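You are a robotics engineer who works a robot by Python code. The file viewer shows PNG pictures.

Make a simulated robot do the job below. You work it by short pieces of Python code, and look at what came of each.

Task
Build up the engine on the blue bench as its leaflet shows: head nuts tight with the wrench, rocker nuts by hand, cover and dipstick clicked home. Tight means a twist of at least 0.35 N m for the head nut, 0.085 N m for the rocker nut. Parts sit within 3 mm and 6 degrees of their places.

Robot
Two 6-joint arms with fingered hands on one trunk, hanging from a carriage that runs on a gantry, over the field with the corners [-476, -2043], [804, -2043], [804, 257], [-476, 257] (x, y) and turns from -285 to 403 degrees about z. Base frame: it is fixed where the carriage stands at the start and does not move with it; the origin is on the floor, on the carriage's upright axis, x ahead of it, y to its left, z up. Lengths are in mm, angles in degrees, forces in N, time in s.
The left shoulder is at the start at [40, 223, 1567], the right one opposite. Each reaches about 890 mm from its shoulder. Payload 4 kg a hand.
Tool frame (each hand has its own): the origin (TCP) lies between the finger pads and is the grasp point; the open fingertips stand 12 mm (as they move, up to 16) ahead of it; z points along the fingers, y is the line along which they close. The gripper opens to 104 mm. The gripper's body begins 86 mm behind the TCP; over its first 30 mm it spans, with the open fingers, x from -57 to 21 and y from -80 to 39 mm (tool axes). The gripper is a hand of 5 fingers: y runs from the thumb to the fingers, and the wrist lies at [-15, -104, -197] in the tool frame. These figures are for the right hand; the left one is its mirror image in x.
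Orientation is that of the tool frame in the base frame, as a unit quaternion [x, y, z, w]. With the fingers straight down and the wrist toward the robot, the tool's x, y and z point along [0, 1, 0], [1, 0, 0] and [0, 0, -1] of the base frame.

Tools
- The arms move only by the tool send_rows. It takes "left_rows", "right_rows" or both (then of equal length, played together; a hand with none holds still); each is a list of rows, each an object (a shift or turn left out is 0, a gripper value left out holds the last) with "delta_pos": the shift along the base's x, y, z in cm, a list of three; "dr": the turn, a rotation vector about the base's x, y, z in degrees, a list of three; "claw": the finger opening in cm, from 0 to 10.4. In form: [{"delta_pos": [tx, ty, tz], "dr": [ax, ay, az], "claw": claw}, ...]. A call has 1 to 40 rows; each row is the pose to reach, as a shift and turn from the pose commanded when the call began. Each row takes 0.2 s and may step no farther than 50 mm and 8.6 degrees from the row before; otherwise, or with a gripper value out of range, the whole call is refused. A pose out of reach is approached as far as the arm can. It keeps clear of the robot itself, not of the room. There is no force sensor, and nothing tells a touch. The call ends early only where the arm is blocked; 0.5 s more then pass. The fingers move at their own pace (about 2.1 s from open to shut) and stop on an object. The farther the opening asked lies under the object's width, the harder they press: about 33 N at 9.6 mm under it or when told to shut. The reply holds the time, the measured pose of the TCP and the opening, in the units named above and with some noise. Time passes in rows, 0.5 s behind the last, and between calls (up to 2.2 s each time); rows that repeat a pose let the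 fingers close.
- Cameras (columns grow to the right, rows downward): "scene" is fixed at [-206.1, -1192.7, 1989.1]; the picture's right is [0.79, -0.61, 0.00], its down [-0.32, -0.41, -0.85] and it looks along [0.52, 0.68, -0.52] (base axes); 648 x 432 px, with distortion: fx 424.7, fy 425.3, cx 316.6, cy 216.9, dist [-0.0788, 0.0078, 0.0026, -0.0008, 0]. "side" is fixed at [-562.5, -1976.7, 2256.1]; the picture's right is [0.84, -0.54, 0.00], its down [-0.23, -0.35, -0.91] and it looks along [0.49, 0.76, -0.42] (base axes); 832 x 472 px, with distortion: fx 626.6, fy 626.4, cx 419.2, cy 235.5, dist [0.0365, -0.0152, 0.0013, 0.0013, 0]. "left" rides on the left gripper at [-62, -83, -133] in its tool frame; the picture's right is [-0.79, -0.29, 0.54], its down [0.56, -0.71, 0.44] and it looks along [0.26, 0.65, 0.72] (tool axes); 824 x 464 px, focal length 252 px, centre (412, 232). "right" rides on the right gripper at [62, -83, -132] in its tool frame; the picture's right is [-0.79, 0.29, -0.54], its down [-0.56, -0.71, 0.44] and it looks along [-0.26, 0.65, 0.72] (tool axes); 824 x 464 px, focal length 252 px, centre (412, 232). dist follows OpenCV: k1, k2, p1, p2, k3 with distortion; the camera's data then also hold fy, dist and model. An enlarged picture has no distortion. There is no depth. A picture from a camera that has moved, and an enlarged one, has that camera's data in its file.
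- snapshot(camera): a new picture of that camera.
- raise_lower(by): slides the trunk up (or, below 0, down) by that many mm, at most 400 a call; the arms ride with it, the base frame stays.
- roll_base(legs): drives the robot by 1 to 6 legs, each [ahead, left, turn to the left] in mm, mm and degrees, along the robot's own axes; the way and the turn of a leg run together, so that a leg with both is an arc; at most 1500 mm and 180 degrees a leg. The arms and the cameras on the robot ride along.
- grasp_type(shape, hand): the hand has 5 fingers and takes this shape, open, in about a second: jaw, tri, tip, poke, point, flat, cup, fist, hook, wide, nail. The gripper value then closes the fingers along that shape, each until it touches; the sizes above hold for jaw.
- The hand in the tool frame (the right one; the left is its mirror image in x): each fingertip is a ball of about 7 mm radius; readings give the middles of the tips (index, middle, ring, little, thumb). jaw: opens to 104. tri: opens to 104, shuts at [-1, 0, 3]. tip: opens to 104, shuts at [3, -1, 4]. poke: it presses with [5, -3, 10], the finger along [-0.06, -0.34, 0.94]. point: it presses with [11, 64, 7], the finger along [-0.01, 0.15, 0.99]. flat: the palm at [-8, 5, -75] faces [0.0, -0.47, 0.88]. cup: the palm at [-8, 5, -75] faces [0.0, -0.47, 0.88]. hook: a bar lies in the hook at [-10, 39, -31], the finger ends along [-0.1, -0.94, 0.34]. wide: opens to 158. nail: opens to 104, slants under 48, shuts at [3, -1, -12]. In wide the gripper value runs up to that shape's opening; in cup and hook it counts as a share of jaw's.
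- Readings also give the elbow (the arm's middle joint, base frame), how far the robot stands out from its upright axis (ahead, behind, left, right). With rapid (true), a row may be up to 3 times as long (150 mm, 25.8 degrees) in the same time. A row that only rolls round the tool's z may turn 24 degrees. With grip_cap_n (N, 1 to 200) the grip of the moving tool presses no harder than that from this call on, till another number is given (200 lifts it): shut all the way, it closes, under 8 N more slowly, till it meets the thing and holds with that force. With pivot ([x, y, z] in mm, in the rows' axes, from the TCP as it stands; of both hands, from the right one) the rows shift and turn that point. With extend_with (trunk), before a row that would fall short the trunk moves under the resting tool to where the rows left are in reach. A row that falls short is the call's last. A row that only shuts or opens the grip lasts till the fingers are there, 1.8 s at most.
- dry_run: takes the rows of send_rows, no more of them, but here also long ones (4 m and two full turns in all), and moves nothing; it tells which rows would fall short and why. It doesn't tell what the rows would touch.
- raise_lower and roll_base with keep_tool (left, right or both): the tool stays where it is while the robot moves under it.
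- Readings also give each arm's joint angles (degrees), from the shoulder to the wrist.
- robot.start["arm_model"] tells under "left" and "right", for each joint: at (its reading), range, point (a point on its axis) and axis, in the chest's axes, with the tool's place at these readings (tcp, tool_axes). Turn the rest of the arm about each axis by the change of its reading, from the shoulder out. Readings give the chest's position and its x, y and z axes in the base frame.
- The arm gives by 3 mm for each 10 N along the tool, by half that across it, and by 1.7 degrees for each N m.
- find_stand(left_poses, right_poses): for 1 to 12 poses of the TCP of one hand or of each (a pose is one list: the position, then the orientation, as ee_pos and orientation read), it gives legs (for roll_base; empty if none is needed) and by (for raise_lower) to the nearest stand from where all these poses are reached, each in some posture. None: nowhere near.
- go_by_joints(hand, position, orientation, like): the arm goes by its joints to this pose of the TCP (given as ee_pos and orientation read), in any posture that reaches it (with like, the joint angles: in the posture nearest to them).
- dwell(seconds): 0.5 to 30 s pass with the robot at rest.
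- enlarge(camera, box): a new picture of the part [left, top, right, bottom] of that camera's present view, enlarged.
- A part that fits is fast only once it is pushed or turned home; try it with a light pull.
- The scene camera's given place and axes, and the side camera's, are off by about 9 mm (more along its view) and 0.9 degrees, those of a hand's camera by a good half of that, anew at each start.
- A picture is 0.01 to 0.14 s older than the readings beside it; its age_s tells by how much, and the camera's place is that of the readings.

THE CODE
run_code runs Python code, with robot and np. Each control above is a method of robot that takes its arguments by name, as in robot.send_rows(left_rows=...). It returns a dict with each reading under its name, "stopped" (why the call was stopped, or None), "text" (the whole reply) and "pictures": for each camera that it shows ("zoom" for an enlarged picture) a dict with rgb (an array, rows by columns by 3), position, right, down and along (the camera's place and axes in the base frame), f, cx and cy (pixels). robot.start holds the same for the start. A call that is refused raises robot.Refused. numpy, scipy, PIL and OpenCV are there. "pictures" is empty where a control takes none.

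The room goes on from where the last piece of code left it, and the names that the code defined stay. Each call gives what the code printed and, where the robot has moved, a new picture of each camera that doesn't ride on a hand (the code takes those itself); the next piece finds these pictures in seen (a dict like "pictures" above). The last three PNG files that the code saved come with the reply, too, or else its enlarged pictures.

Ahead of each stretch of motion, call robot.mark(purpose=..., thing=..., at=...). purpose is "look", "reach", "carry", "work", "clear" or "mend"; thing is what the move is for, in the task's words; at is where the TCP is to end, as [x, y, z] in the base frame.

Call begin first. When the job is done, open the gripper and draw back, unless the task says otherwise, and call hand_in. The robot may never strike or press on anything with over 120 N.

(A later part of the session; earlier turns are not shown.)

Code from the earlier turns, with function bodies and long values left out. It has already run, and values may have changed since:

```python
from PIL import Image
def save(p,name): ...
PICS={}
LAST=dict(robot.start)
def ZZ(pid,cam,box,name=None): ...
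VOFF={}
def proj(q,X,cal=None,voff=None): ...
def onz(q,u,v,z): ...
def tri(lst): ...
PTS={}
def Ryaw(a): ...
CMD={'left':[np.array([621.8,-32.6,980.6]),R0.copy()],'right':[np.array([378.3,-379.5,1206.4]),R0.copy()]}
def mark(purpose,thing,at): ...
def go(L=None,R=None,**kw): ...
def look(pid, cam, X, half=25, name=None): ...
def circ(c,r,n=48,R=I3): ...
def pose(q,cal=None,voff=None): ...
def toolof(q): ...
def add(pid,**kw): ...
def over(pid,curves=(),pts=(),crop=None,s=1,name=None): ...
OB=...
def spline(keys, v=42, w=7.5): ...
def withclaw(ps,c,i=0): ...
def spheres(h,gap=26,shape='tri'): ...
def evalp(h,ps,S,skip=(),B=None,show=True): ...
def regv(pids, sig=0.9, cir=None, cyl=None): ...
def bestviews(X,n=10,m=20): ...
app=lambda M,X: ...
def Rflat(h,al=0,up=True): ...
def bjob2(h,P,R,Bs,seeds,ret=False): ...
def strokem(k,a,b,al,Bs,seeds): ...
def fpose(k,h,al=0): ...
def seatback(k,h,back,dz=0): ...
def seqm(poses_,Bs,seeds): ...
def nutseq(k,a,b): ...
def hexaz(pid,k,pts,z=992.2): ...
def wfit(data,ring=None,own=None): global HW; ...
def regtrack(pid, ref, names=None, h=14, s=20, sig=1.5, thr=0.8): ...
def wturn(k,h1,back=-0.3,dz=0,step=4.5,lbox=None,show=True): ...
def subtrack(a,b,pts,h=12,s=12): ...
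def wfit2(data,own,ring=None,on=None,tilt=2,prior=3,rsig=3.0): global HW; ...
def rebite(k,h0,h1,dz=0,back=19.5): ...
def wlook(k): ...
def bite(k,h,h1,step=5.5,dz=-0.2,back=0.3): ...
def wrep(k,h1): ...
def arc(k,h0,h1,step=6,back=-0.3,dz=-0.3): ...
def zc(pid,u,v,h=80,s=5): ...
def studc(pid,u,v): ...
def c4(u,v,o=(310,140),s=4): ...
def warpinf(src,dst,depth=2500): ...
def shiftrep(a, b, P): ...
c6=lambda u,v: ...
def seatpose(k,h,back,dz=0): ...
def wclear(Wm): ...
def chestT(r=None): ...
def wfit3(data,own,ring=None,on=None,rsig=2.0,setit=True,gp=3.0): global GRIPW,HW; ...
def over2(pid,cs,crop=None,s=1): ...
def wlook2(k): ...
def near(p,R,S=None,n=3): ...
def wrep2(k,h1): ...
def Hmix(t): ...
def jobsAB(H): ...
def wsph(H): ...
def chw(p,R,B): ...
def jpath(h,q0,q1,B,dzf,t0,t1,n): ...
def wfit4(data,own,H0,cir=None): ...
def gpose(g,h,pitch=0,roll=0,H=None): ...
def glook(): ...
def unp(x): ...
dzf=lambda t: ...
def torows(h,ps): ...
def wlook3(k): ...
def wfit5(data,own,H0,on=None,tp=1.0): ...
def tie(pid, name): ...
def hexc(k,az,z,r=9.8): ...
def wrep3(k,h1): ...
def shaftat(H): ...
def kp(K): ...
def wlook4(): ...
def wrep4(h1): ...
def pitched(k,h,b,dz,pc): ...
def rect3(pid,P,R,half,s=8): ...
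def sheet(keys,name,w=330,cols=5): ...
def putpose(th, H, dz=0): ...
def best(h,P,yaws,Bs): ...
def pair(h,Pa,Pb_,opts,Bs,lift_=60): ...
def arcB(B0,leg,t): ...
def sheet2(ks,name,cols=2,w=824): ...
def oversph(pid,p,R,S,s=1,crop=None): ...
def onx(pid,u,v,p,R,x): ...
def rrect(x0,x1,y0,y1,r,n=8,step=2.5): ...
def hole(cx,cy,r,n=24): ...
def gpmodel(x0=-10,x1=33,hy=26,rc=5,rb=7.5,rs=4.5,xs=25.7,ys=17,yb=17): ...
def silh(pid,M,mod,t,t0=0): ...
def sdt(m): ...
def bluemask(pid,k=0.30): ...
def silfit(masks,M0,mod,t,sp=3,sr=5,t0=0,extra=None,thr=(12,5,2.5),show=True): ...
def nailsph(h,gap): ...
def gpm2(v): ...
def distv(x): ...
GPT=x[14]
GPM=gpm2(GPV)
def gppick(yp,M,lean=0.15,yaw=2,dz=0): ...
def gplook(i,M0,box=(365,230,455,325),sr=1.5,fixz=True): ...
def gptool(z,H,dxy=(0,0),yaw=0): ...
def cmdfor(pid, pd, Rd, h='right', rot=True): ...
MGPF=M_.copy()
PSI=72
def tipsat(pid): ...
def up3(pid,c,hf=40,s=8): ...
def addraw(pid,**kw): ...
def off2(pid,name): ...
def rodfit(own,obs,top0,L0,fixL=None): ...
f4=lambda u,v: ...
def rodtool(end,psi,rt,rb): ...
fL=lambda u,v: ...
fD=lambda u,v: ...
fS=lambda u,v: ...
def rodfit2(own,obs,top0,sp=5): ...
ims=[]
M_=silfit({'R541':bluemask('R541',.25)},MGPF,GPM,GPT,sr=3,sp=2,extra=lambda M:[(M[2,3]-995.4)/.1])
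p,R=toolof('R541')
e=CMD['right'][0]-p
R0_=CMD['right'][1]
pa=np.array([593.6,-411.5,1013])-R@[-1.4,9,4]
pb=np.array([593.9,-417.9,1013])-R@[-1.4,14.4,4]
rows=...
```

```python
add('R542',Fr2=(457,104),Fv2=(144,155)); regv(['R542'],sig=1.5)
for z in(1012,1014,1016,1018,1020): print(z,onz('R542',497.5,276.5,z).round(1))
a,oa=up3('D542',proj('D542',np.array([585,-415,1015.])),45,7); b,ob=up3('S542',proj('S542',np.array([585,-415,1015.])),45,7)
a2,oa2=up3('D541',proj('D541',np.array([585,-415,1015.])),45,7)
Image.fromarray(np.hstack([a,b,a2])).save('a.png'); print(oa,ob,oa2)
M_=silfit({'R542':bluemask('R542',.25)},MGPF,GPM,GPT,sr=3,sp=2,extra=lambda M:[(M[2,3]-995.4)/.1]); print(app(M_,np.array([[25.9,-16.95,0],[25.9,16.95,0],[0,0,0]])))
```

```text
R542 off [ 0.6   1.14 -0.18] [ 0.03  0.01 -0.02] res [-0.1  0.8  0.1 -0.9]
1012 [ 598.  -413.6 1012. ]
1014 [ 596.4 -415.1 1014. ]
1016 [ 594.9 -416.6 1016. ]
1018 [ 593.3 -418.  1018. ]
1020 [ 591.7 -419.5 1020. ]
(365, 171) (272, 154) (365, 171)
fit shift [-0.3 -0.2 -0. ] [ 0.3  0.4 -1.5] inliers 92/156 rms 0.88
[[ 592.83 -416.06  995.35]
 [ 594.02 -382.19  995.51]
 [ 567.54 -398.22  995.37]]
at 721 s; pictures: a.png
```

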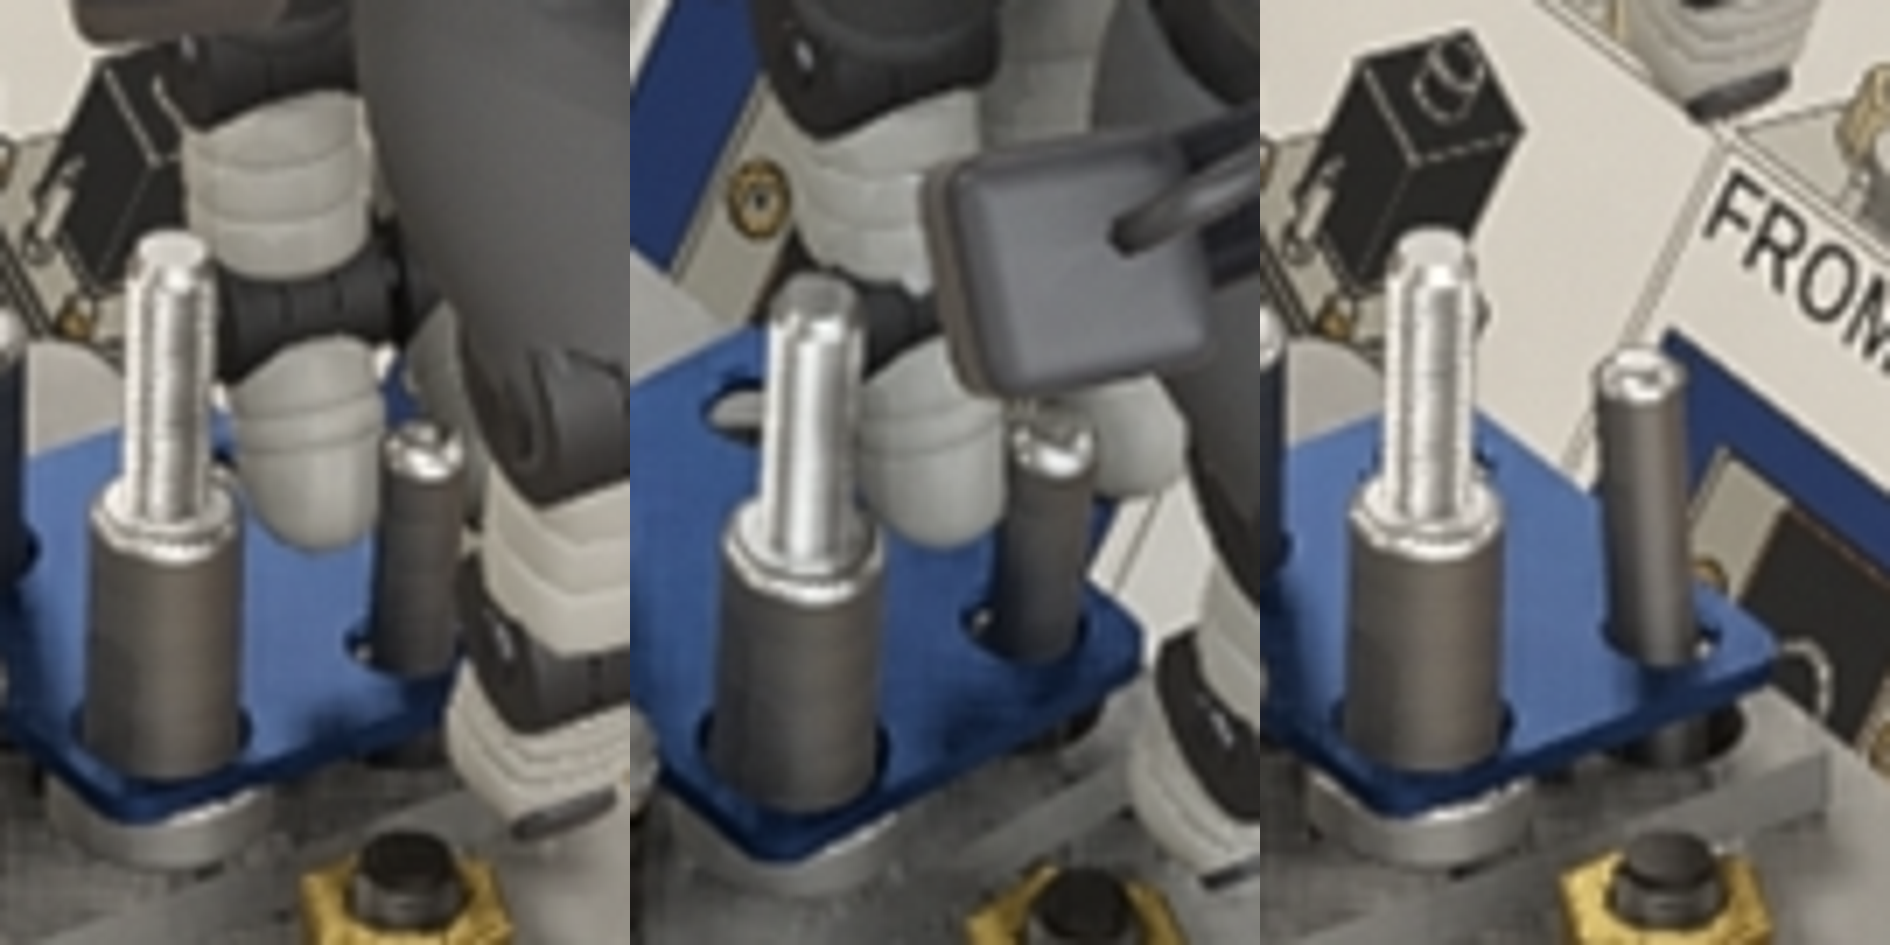

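```python
addraw('D542',Fr2=(170/7+oa[0],249/7+oa[1])); addraw('D541',Fr2=(169/7+oa2[0],247/7+oa2[1]))
d2,d1=off2('D542','Fr2'),off2('D541','Fr2')
print('now',tri([('R542',497.5,276.5),('D542',424/7+oa[0]-d2[0],436/7+oa[1]-d2[1])]))
print('before',tri([('R541',322.5,258.5),('R540',507.5,220.5),('D541',381/7+oa2[0]-d1[0],366/7+oa2[1]-d1[1])]))
ims=[]
for k in ['L47','L46','L45']: ims.append(PICS[k]['rgb'][60:330,130:450])
Image.fromarray(np.hstack(ims)).resize((1920,540),Image.BICUBIC).point(lambda v:min(255,int(255*(v/255)**.55))).save('a.png')
print([v for v in bestviews([467,-229,855],n=12)])
```

```text
now [ 593.23 -418.19 1018.22]
before [ 593.79 -410.57 1021.14]
[(5.48, 'R231', [22.0, 444.0], 'az 65 el 75'), (3.96, 'R239', [33.0, 50.0], 'az 76 el 46'), (3.84, 'R5', [82.0, 51.0], 'az 27 el 68'), (3.63, 'R500t', [655.0, 31.0], 'az 68 el 51'), (3.52, 'R499t', [491.0, 23.0], 'az 72 el 49'), (3.49, 'R498t', [502.0, 25.0], 'az 68 el 49'), (3.2, 'R474j', [55.0, 155.0], 'az 124 el 35'), (3.18, 'R479j', [54.0, 174.0], 'az 124 el 35'), (3.05, 'R465j', [127.0, 211.0], 'az 122 el 34'), (2.97, 'L16', [508.0, 367.0], 'az -66 el 32'), (2.97, 'R480j', [160.0, 308.0], 'az 120 el 34'), (2.94, 'R475j', [193.0, 317.0], 'az 119 el 34')]
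at 721 s; pictures: a.png
```

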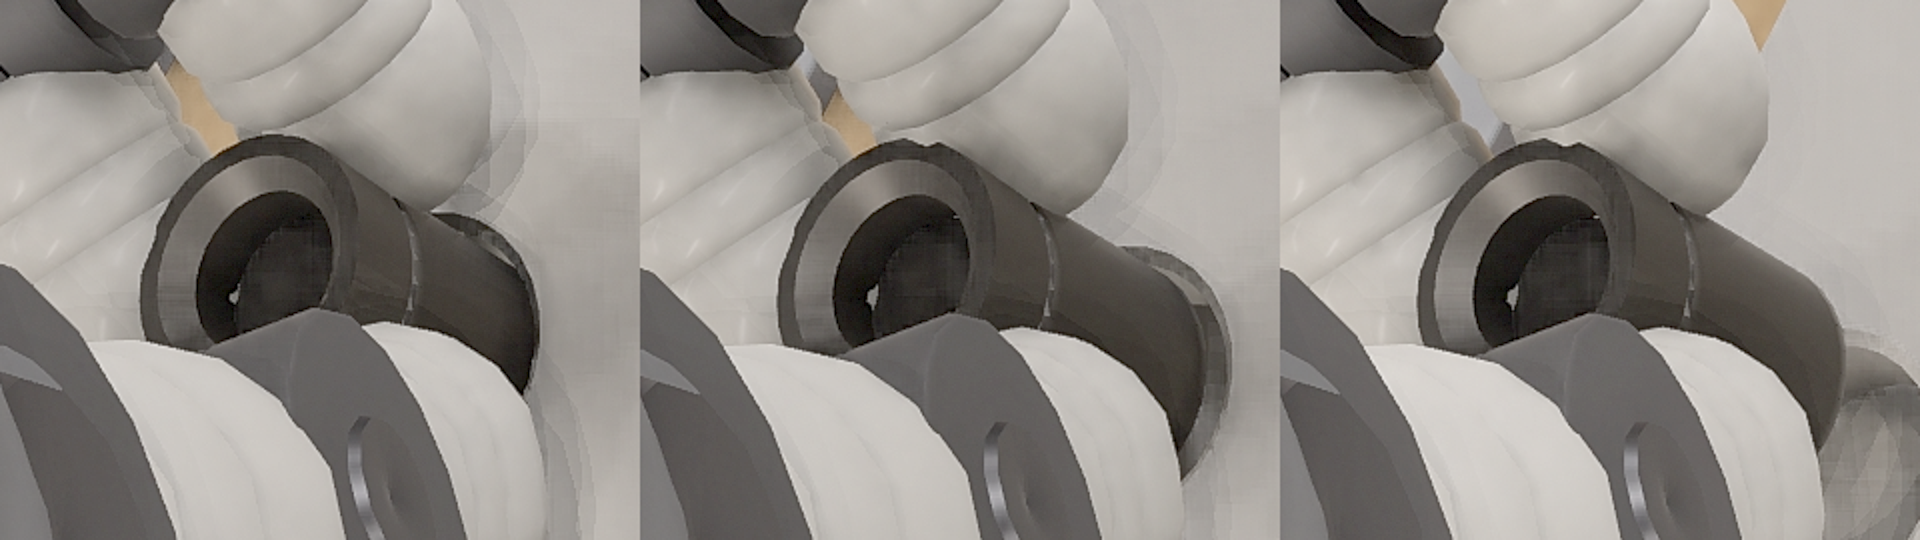

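```python
p0,R0_=CMD['right']
mark('clear','push rod',p0+[6,24,55])
go(R=[(p0+[1.5,5,0],R0_,None),(p0+[3,11,4],R0_,None),(p0+[4,15,22],R0_,None),(p0+[6,24,55],R0_,None)])
ZZ('R543','right',[335,250,455,350]); look('L543','left',[594,-410,1010],half=20); look('D543','side',[594,-410,1010],half=20)
save(PICS['R543'],'a.png')
ims=[np.array(Image.fromarray(PICS[k]['rgb']).crop((380,160,500,300)).resize((840,980),Image.BICUBIC)) for k in('L541','L543')]
Image.fromarray(np.hstack(ims)).save('b.png')
```

```text
right t 722.5 pos [ 594.9 -408.1 1071.2] yaw 72.3 err [ 0.65 -0.72  1.12] [-0.27  0.1   0.26] gap 24.9 q [26, 42, 0, 62, 79, -94, -87]
at 722 s; pictures: scene, side, a.png, b.png
```

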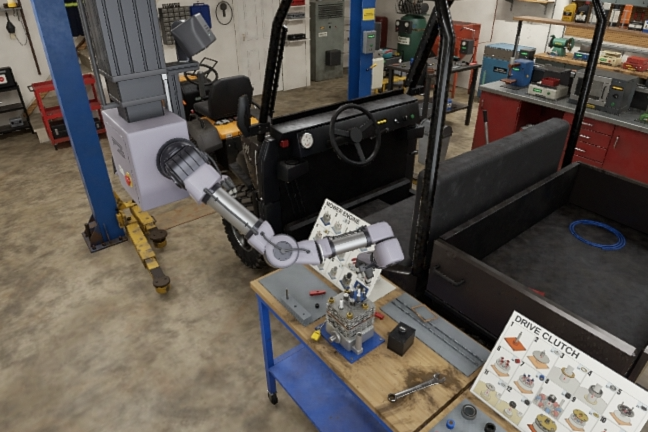

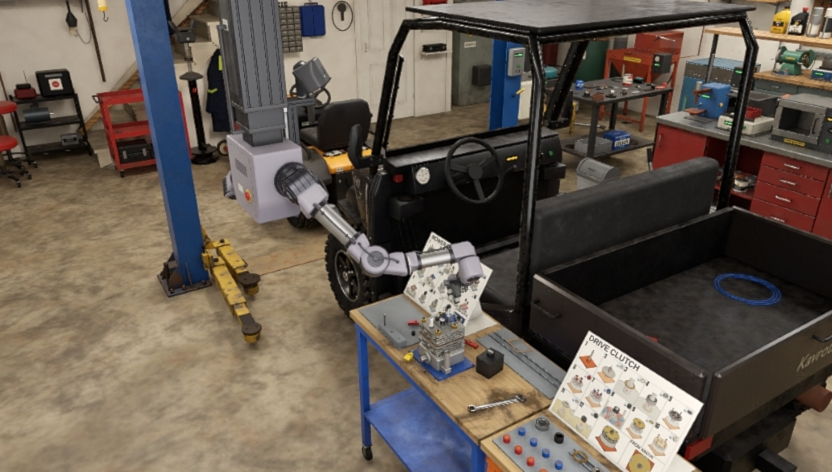

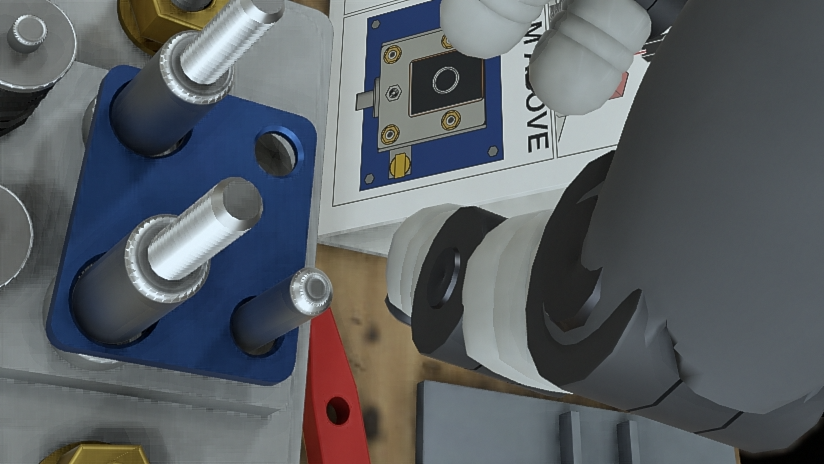

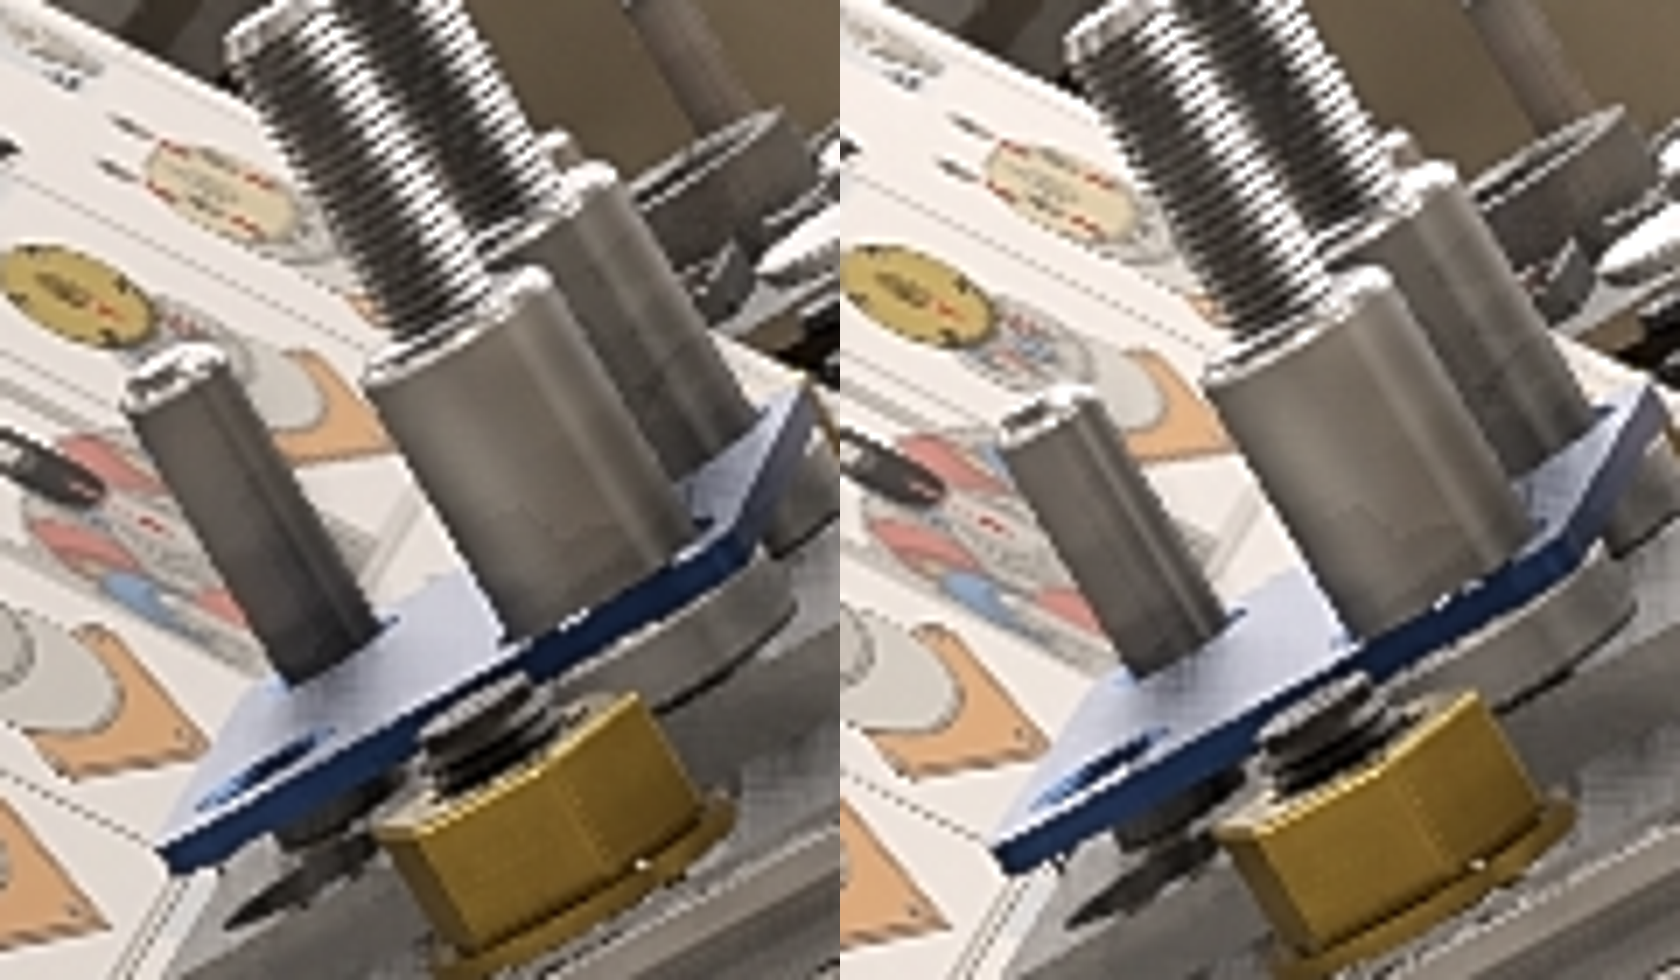

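```python
add('R543',Fr2=(241,199),Fv1=(28,30)); regv(['R543'],sig=1.5); print(onz('R543',316.5,288.5,1016.3))
M_=silfit({'R543':bluemask('R543',.25)},MGPF,GPM,GPT,sr=3,sp=2,extra=lambda M:[(M[2,3]-995.4)/.1]); print(app(M_,np.array([[25.9,-16.95,0],[25.9,16.95,0],[0,0,0]]))); MGPF=M_.copy()
OB['rod2']=('c',(594,-415,990),(594,-415.5,1012.5),4)
P1=np.array([467.0,-118.6,899.2]); Rk=Ryaw(PSI); pk=P1+[0,0,-8]-Rk@[-1.3,0.3,3.5]
mark('reach','push rod',pk)
p0,R0_=CMD['right']
keys=[(p0,R0_),(np.array([590,-340,1066.]),R0_),(np.array([535,-220,1020.]),Rk),(pk+[6,-8,62],Rk),(pk+[0,0,30],Rk)]
rowsR=withclaw(spline(keys,v=38,w=6)+[(pk+[0,0,21],Rk,None)],20)
o=evalp('right',rowsR,spheres('right',26),show=False)
go(R=rowsR,cap=8)
ZZ('R544','right',[365,245,455,325],'a.png')
```

```text
R543 off [-0.78  0.77  0.38] [0.02 0.01 0.  ] res [-0.1  0.2  0.1 -0.3]
[ 594.42 -414.59 1016.3 ]
fit shift [-0.  -0.2 -0. ] [ 0.1  0.2 -0.8] inliers 124/156 rms 0.91
[[ 593.37 -415.66  995.51]
 [ 594.12 -381.77  995.54]
 [ 567.85 -398.15  995.38]]
min margin 18.3 max step 10 min clear 14.9
right t 725.1 pos [ 468.5 -118.9  916.4] yaw 72.2 err [ 2.83 -0.42  0.7 ] [0.   0.   0.17] gap 18.1 q [-7, 5, 0, 99, 41, -80, -74]
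at 725 s; pictures: scene, side, a.png
```

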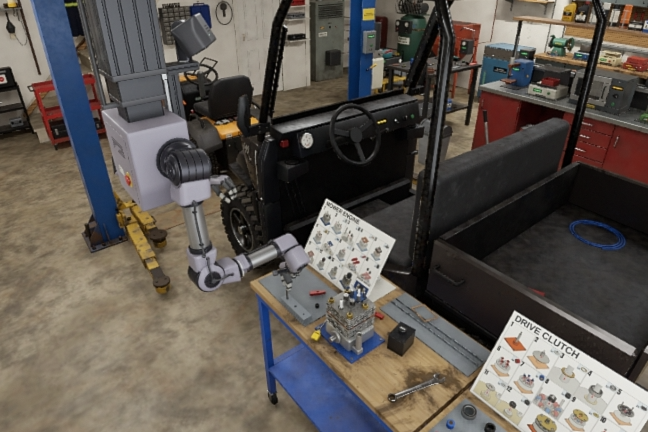

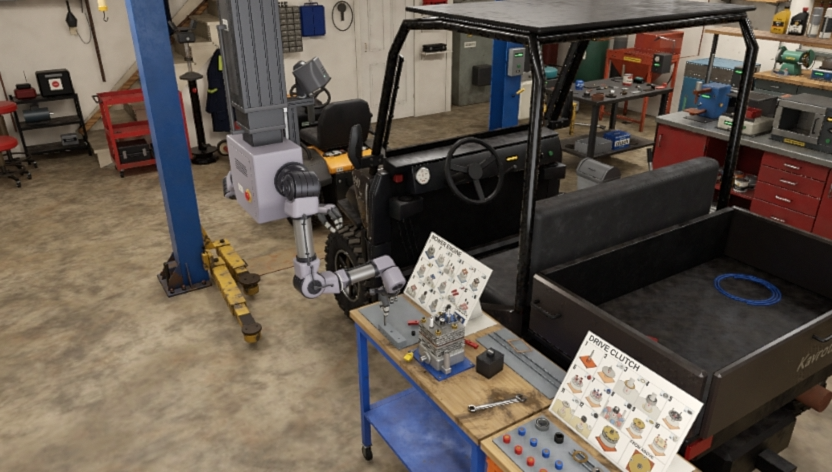

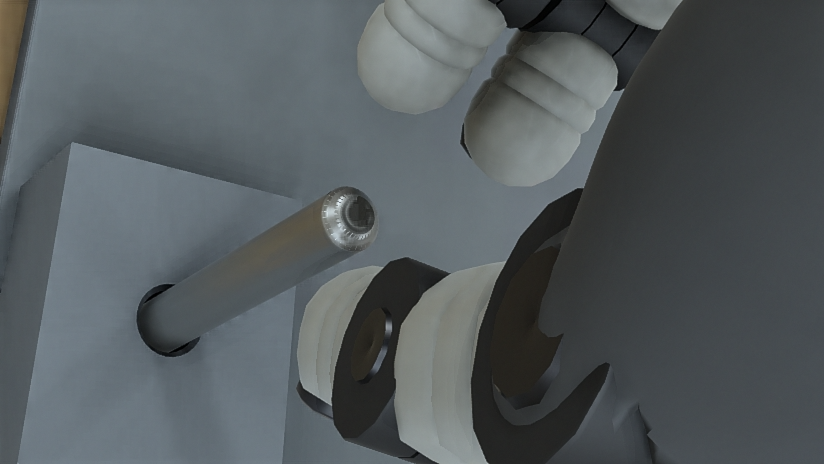

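```python
t=onz('R544',359.5,213.5,899.2); b=onz('R544',170.5,320.5,847); print(t,b)
p,R=toolof('R544'); pk=t+(b-t)*8/52-Rk@[-1.5,0.3,3.5]
c=cmdfor('R544',pk,Rk,rot=False)[0]; p0=CMD['right'][0]; print(c-p0)
c=c+np.array([0.8,0,0])
go(R=[(np.r_[c[:2],p0[2]-7],Rk,None),(c+[0,0,6],Rk,None),(c,Rk,None)],cap=8)
ZZ('R545','right',[365,235,465,325],'a.png')
```

```text
[ 466.67 -117.69  899.2 ] [ 465.83 -118.39  847.  ]
[ -2.95   1.86 -19.73]
right t 726.1 pos [ 464.3 -117.7  896.8] yaw 72.2 err [ 0.78 -1.08  0.83] [0.   0.   0.17] gap 18.1 q [-7, 5, 0, 95, 40, -77, -76]
at 726 s; pictures: scene, side, a.png
```

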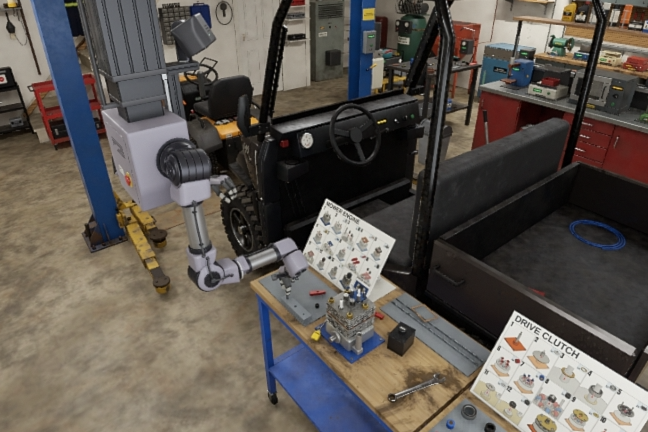

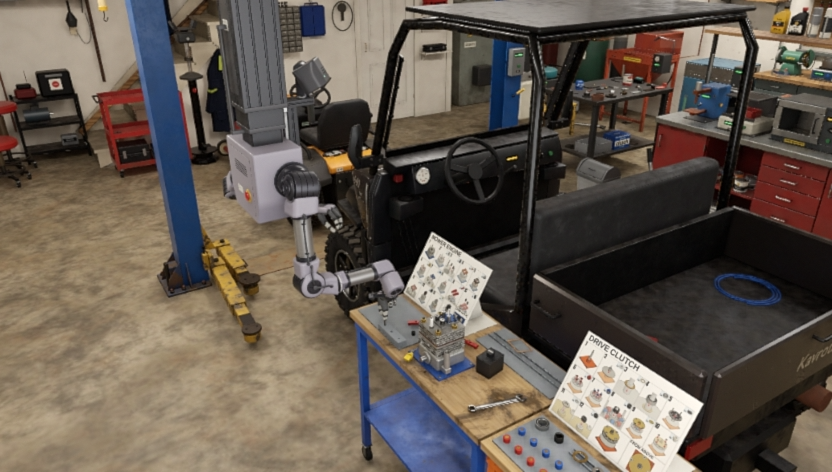

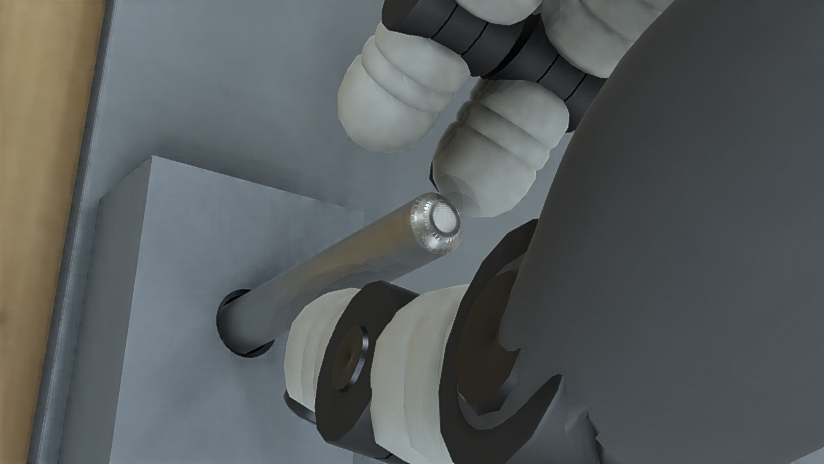

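```python
PTS['rodT1']=t.copy(); PTS['rodB1']=b.copy()
add('R545',rodT1=(445,216),rodB1=(248,323)); regv(['R545'],sig=1.5)
p,R=toolof('R545'); u=R.T@(t+(b-t)*8/52-p); print(u)
p0,R0_=CMD['right']; p1=p0+R@np.array([u[0]+1.5,u[1]-0.3,0]); print(p1-p0)
go(R=[(p1,R0_,12),(p1,R0_,0)],cap=8); print(LAST['right_fingertips'])
mark('carry','push rod',[594,-381,1012])
go(R=[(p1+[0,0,8],R0_,None),(p1+[0,0,20],R0_,None),(p1+[0,0,34],R0_,None)],cap=8); print(LAST['right_fingertips'])
ZZ('R546','right',[350,235,460,335]); ZZ('R546z','right',[360,275,420,325]); look('L546','left',[467,-120,885],half=30); look('D546','side',[467,-120,890],half=40)
sheet2(['R546','R546z'],'a.png')
cL=proj('L546',np.array([467,-118,880.])); a,oL=up3('L546',cL,80,4); b_,oD=up3('D546',proj('D546',np.array([467,-118,880.])),40,8); Image.fromarray(np.hstack([a,b_])).save('b.png'); print(oL,oD)
```

```text
R545 off [-0.6  -0.16 -0.96] [0.03 0.03 0.  ] res [ 0.1  0.7 -0.2 -0.9]
[-2.95  1.29  4.73]
[ 1.69  0.49 -0.  ]
right t 727.6 pos [ 465.5 -117.3  896.4] yaw 72.1 err [ 0.29 -1.17  0.43] [0.   0.   0.05] gap 1.8 q [-7, 5, 0, 95, 40, -77, -76]
[[5.7, 7.7, 3.5], [-9.7, 6.2, 4.6], [-25.4, -6.8, -56.4], [-42.0, -10.0, -63.7], [-0.6, -6.9, 1.5]]
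right t 728.7 pos [ 465.1 -117.5  929.2] yaw 72.1 err [-0.11 -1.37 -0.77] [0.   0.   0.05] gap 0.1 q [-8, 5, 0, 102, 40, -82, -72]
[[5.7, 7.7, 3.5], [-10.5, 5.8, 3.5], [-27.7, -5.0, -64.4], [-43.5, -6.6, -70.0], [0.0, -6.8, 3.7]]
(339, 125) (374, 189)
at 729 s; pictures: scene, side, a.png, b.png
```

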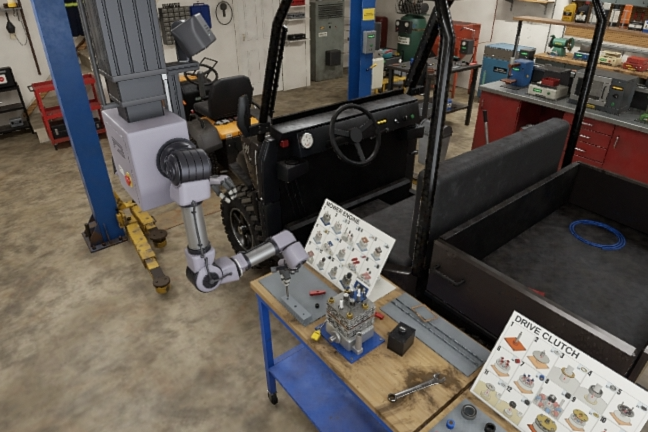

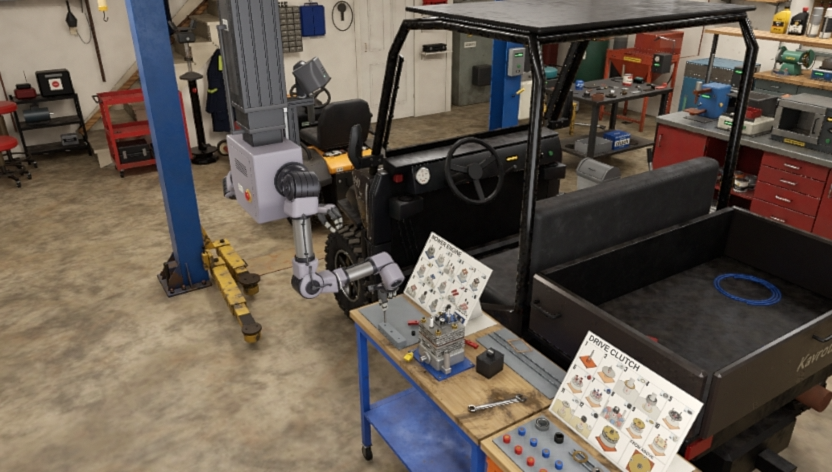

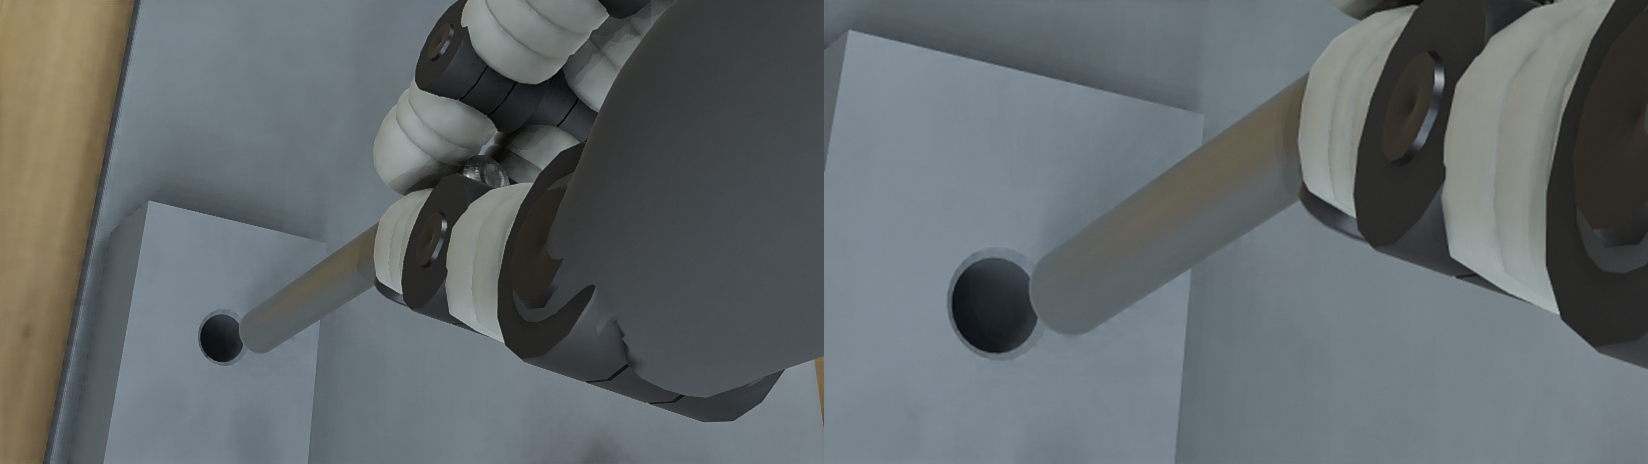

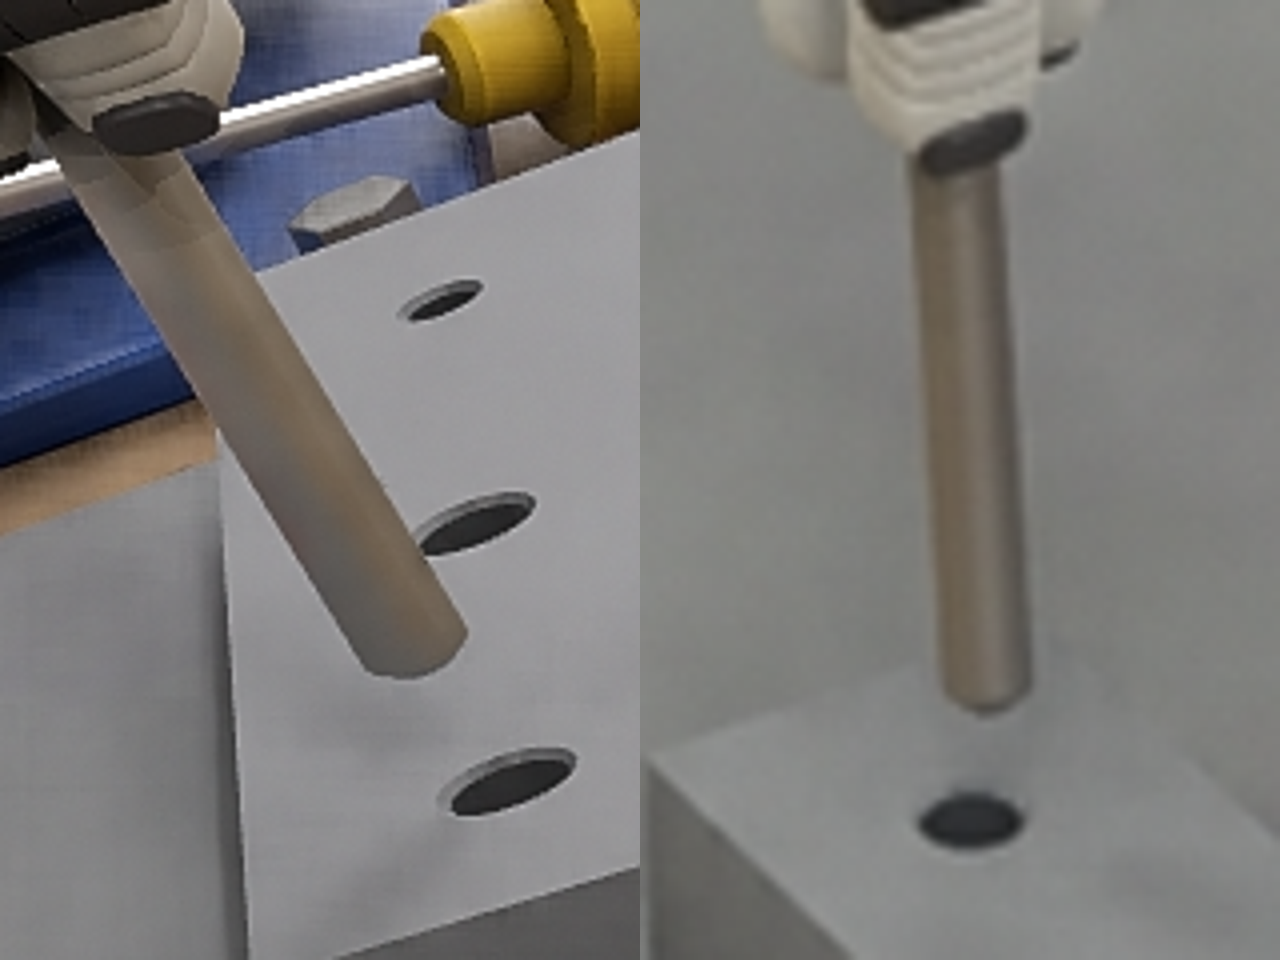

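```python
fL=lambda u,v:(u/4+oL[0],v/4+oL[1]); fD=lambda u,v:((u-640)/8+oD[0],v/8+oD[1])
addraw('L546',rodB1=fL(507,782)); addraw('D546',rodB1=fD(970,816)); add('R546z',rodB1=(173,303))
dL,dD=off2('L546','rodB1'),off2('D546','rodB1'); pose(PICS['R546z']); VOFF.setdefault(PICS['R546z']['vk'],np.zeros(6)); tie('R546z','rodB1')
p,R=toolof('R546z')
obs=[('R546','top',[(493,175)],0),('R546z','sh',[(246,290)],0),('R546z','side',[(484,72),(360,160),(228,251),(476,202),(376,262),(268,329)],0),
('D546','sh',[fD(987,683)],dD),('D546','ax',[fD(956,200)],dD),
('L546','sh',[fL(414,649)],dL),('L546','side',[fL(75,195),fL(215,425),fL(350,648),fL(200,180),fL(330,400),fL(455,610)],dL)]
rt,rb,_=rodfit('R546z',obs,p+R@[-1.8,2,-3.7],75,fixL=.3)
H1=app(MGPF,np.array([25.9,16.95,0])); print(H1)
pH,RH=rodtool([*H1[:2],1005],PSI,rt,rb)
Srod=np.r_[spheres('right',2),[[*(rt+(rb-rt)*t),4] for t in np.linspace(0.2,.95,9)]]
OB.pop('P1',None)
p0,R0_=CMD['right']
keys=[(p0,R0_),(p0+[14,-10,45],R0_),(np.array([550,-215,1055.]),RH),(np.array([595,-310,1086.]),RH),(pH+[1,8,10],RH)]
rowsR=spline(keys,v=36,w=6)+[(pH+[0,1,3],RH,None),(pH,RH,None)]
o=evalp('right',rowsR,Srod,show=False)
if o[:,2].min()>6:
    go(R=rowsR,cap=8); print(LAST['right_fingertips'])
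    ZZ('R547','right',[335,250,455,350]); ZZ('R547z','right',[360,275,420,325]); look('L547','left',[594,-410,1010],half=20); look('D547','side',[594,-410,1010],half=20)
    sheet2(['R547','R547z'],'a.png'); Image.fromarray(PICS['L547']['rgb']).crop((340,130,540,330)).resize((1000,1000),Image.BICUBIC).save('b.png')
```

```text
tie [-0.47 -0.27 -0.26] [-0.  0.]
top [ 467.2 -114.6  934.3] end [ 467.  -120.1  859.4] L 75.1 lean [0.1 4.2] res [ 0.3  0.9  0.9  0.3  0.   0.5 -0.9  1.6 -0.1  0.5  0.4 -0.9 -0.7 -0.8  0.4  0.4  0.3 -0.2  0.4 -0.1 -0.3  0.7 -0.1 -0.5 -0.9  0.   0.4]
in tool [-1.9  2.9 -4.6] [-3.3 -2.2 70.3]
[ 594.12 -381.77  995.54]
min margin 17.7 max step 6 min clear 9.3
right t 731.6 pos [ 590.6 -385.2 1072.7] yaw 72.2 err [-0.87 -1.56 -2.63] [-0.13 -0.24  0.25] gap 0.1 q [22, 41, 0, 71, 79, -93, -81]
[[6.4, 6.3, 4.2], [-10.5, 5.8, 3.5], [-26.5, -5.0, -66.4], [-43.5, -6.6, -70.0], [0.0, -6.8, 3.7]]
at 732 s; pictures: scene, side, a.png, b.png
```

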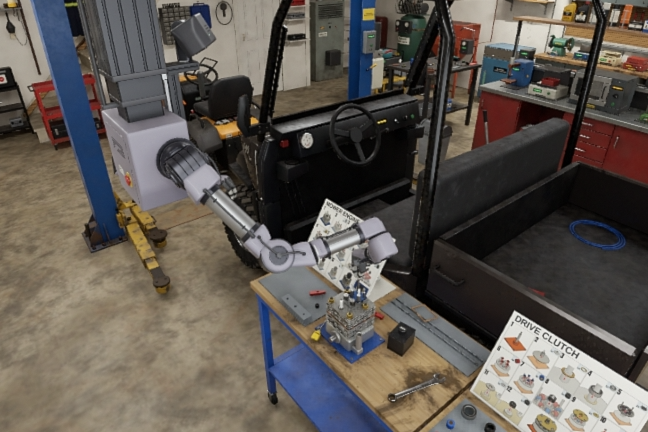

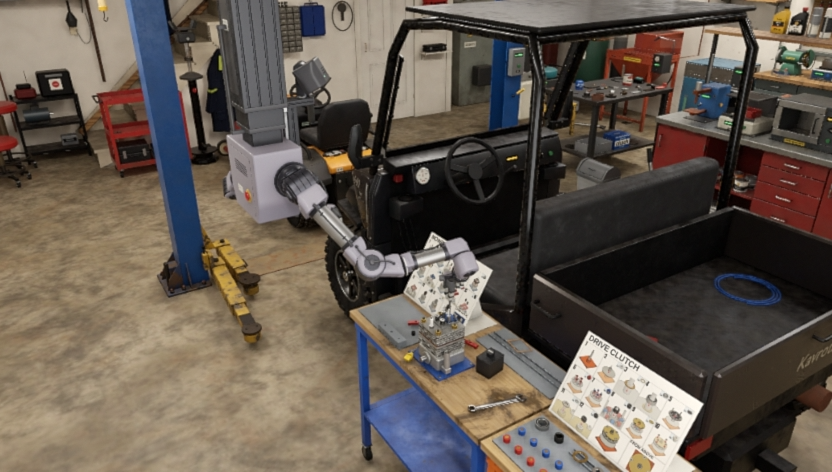

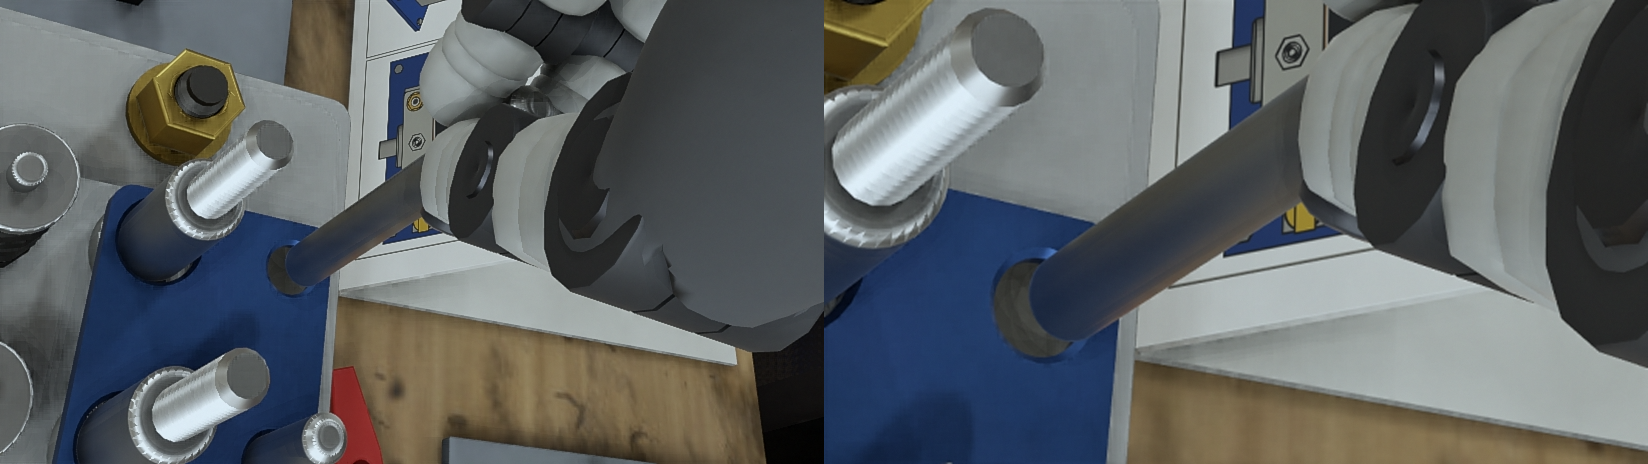

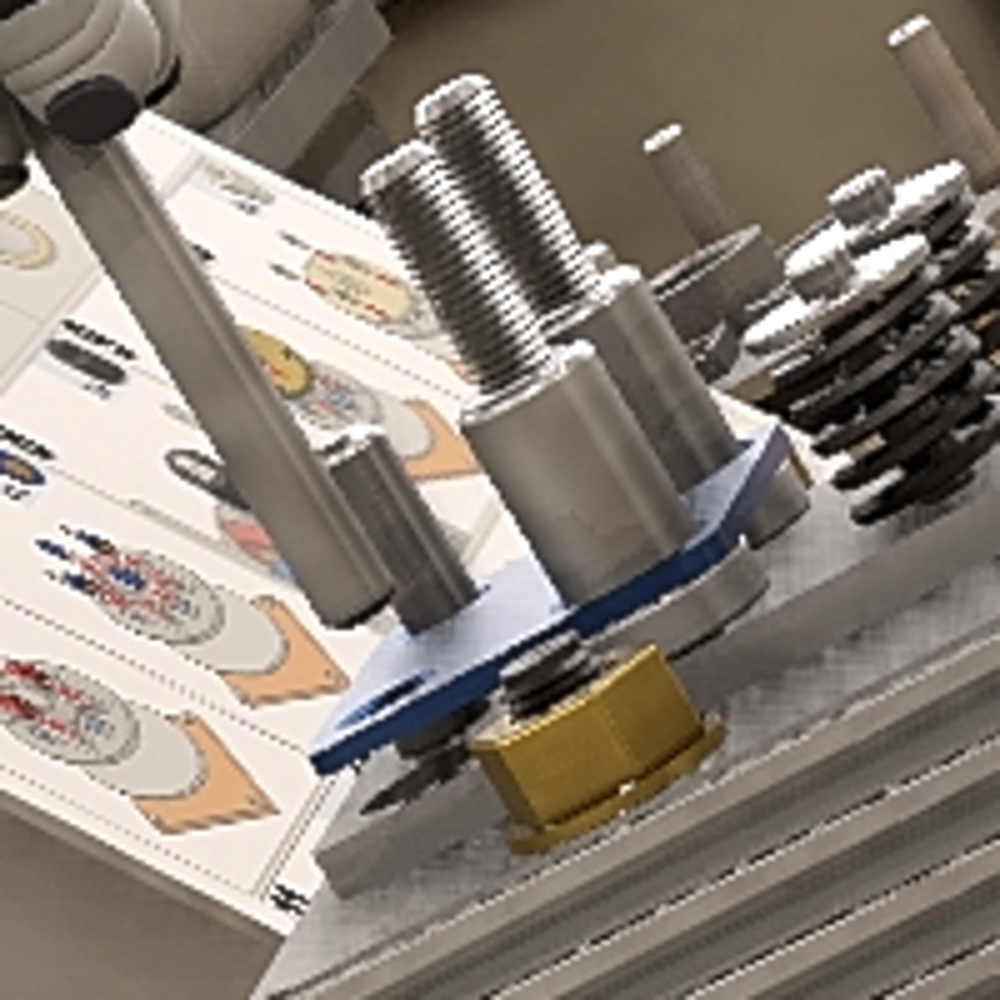

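```python
PTS['H1']=H1.copy()
add('R547',Fr1=(275,140),Fr2=(249,377),Fv1=(29,168),sB=(208,86)); add('R547z',H1=(219,305)); regv(['R547','R547z'],sig=2); tie('R547z','H1')
p,R=toolof('R547z'); print(p,p+R@rb-H1)
fL=lambda u,v:(u/5+340,v/5+130)
addraw('L547',H1=fL(386,699)); dL=off2('L547','H1')
obs=[('R547z','sh',[(247,297)],0),('R547z','side',[(484,76),(360,165),(228,257),(476,207),(376,268),(268,336)],0),('L547','sh',[fL(357,603)],dL),('L547','side',[fL(45,170),fL(190,410),fL(315,610),fL(135,165),fL(265,375),fL(388,580)],dL)]
rt2,rb2,_=rodfit('R547z',obs,p+R@rt,75,fixL=.1)
print(p+R@rb2-H1, 'rod2 top',onz('R547',327.5,437.5,1016.3))
```

```text
R547 off [ 0.49  0.82 -1.89] [-0.05 -0.08 -0.07] res [-0.9  0.2 -0.2 -2.2 -0.8 -0.5  2.1  1.8  0.6  0.4]
tie [ 0.07 -0.04  0.02] [0. 0.]
[ 589.99 -384.88 1072.95] [-1.32 -1.35  7.08]
top [ 592.6 -383.2 1079. ] end [ 592.4 -384.2 1004. ] L 75.0 lean [0.2 0.7] res [ 0.  -0.2  1.3 -0.1  0.   0.1  0.2 -0.   0.6 -0.7 -0.4 -0.6  0.5  0.6  0.1  0.4 -1.9 -1.  -2.3  2.5  1.5  2.5]
in tool [-1.9  2.8 -5.9] [-3.2 -3.2 68.8]
[-1.74 -2.38  8.49] rod2 top [ 593.68 -415.05 1016.3 ]
at 732 s; pictures: none, as the robot has not moved
```

```python
rt,rb=rt2,rb2
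p0,R0_=CMD['right']; d=np.array([1.0,2.3,0])
go(R=[(p0+d+[0,0,-3],R0_,None),(p0+d+[0,0,-7],R0_,None)],cap=8); print(LAST['right_fingertips'])
ZZ('R548','right',[335,250,455,350]); ZZ('R548z','right',[360,275,420,325]); look('L548','left',[594,-410,1010],half=20)
sheet2(['R548','R548z'],'a.png'); Image.fromarray(PICS['L548']['rgb']).crop((340,130,540,330)).resize((1000,1000),Image.BICUBIC).save('b.png')
```

```text
right t 732.5 pos [ 593.3 -384.2 1066.7] yaw 72.2 err [ 0.83 -2.86 -1.63] [-0.23 -0.11  0.26] gap 0.1 q [23, 40, 0, 69, 78, -93, -82]
[[6.4, 6.3, 4.2], [-10.5, 5.8, 3.5], [-26.5, -5.0, -66.4], [-43.5, -6.6, -70.0], [0.0, -6.8, 3.7]]
at 732 s; pictures: scene, side, a.png, b.png
```

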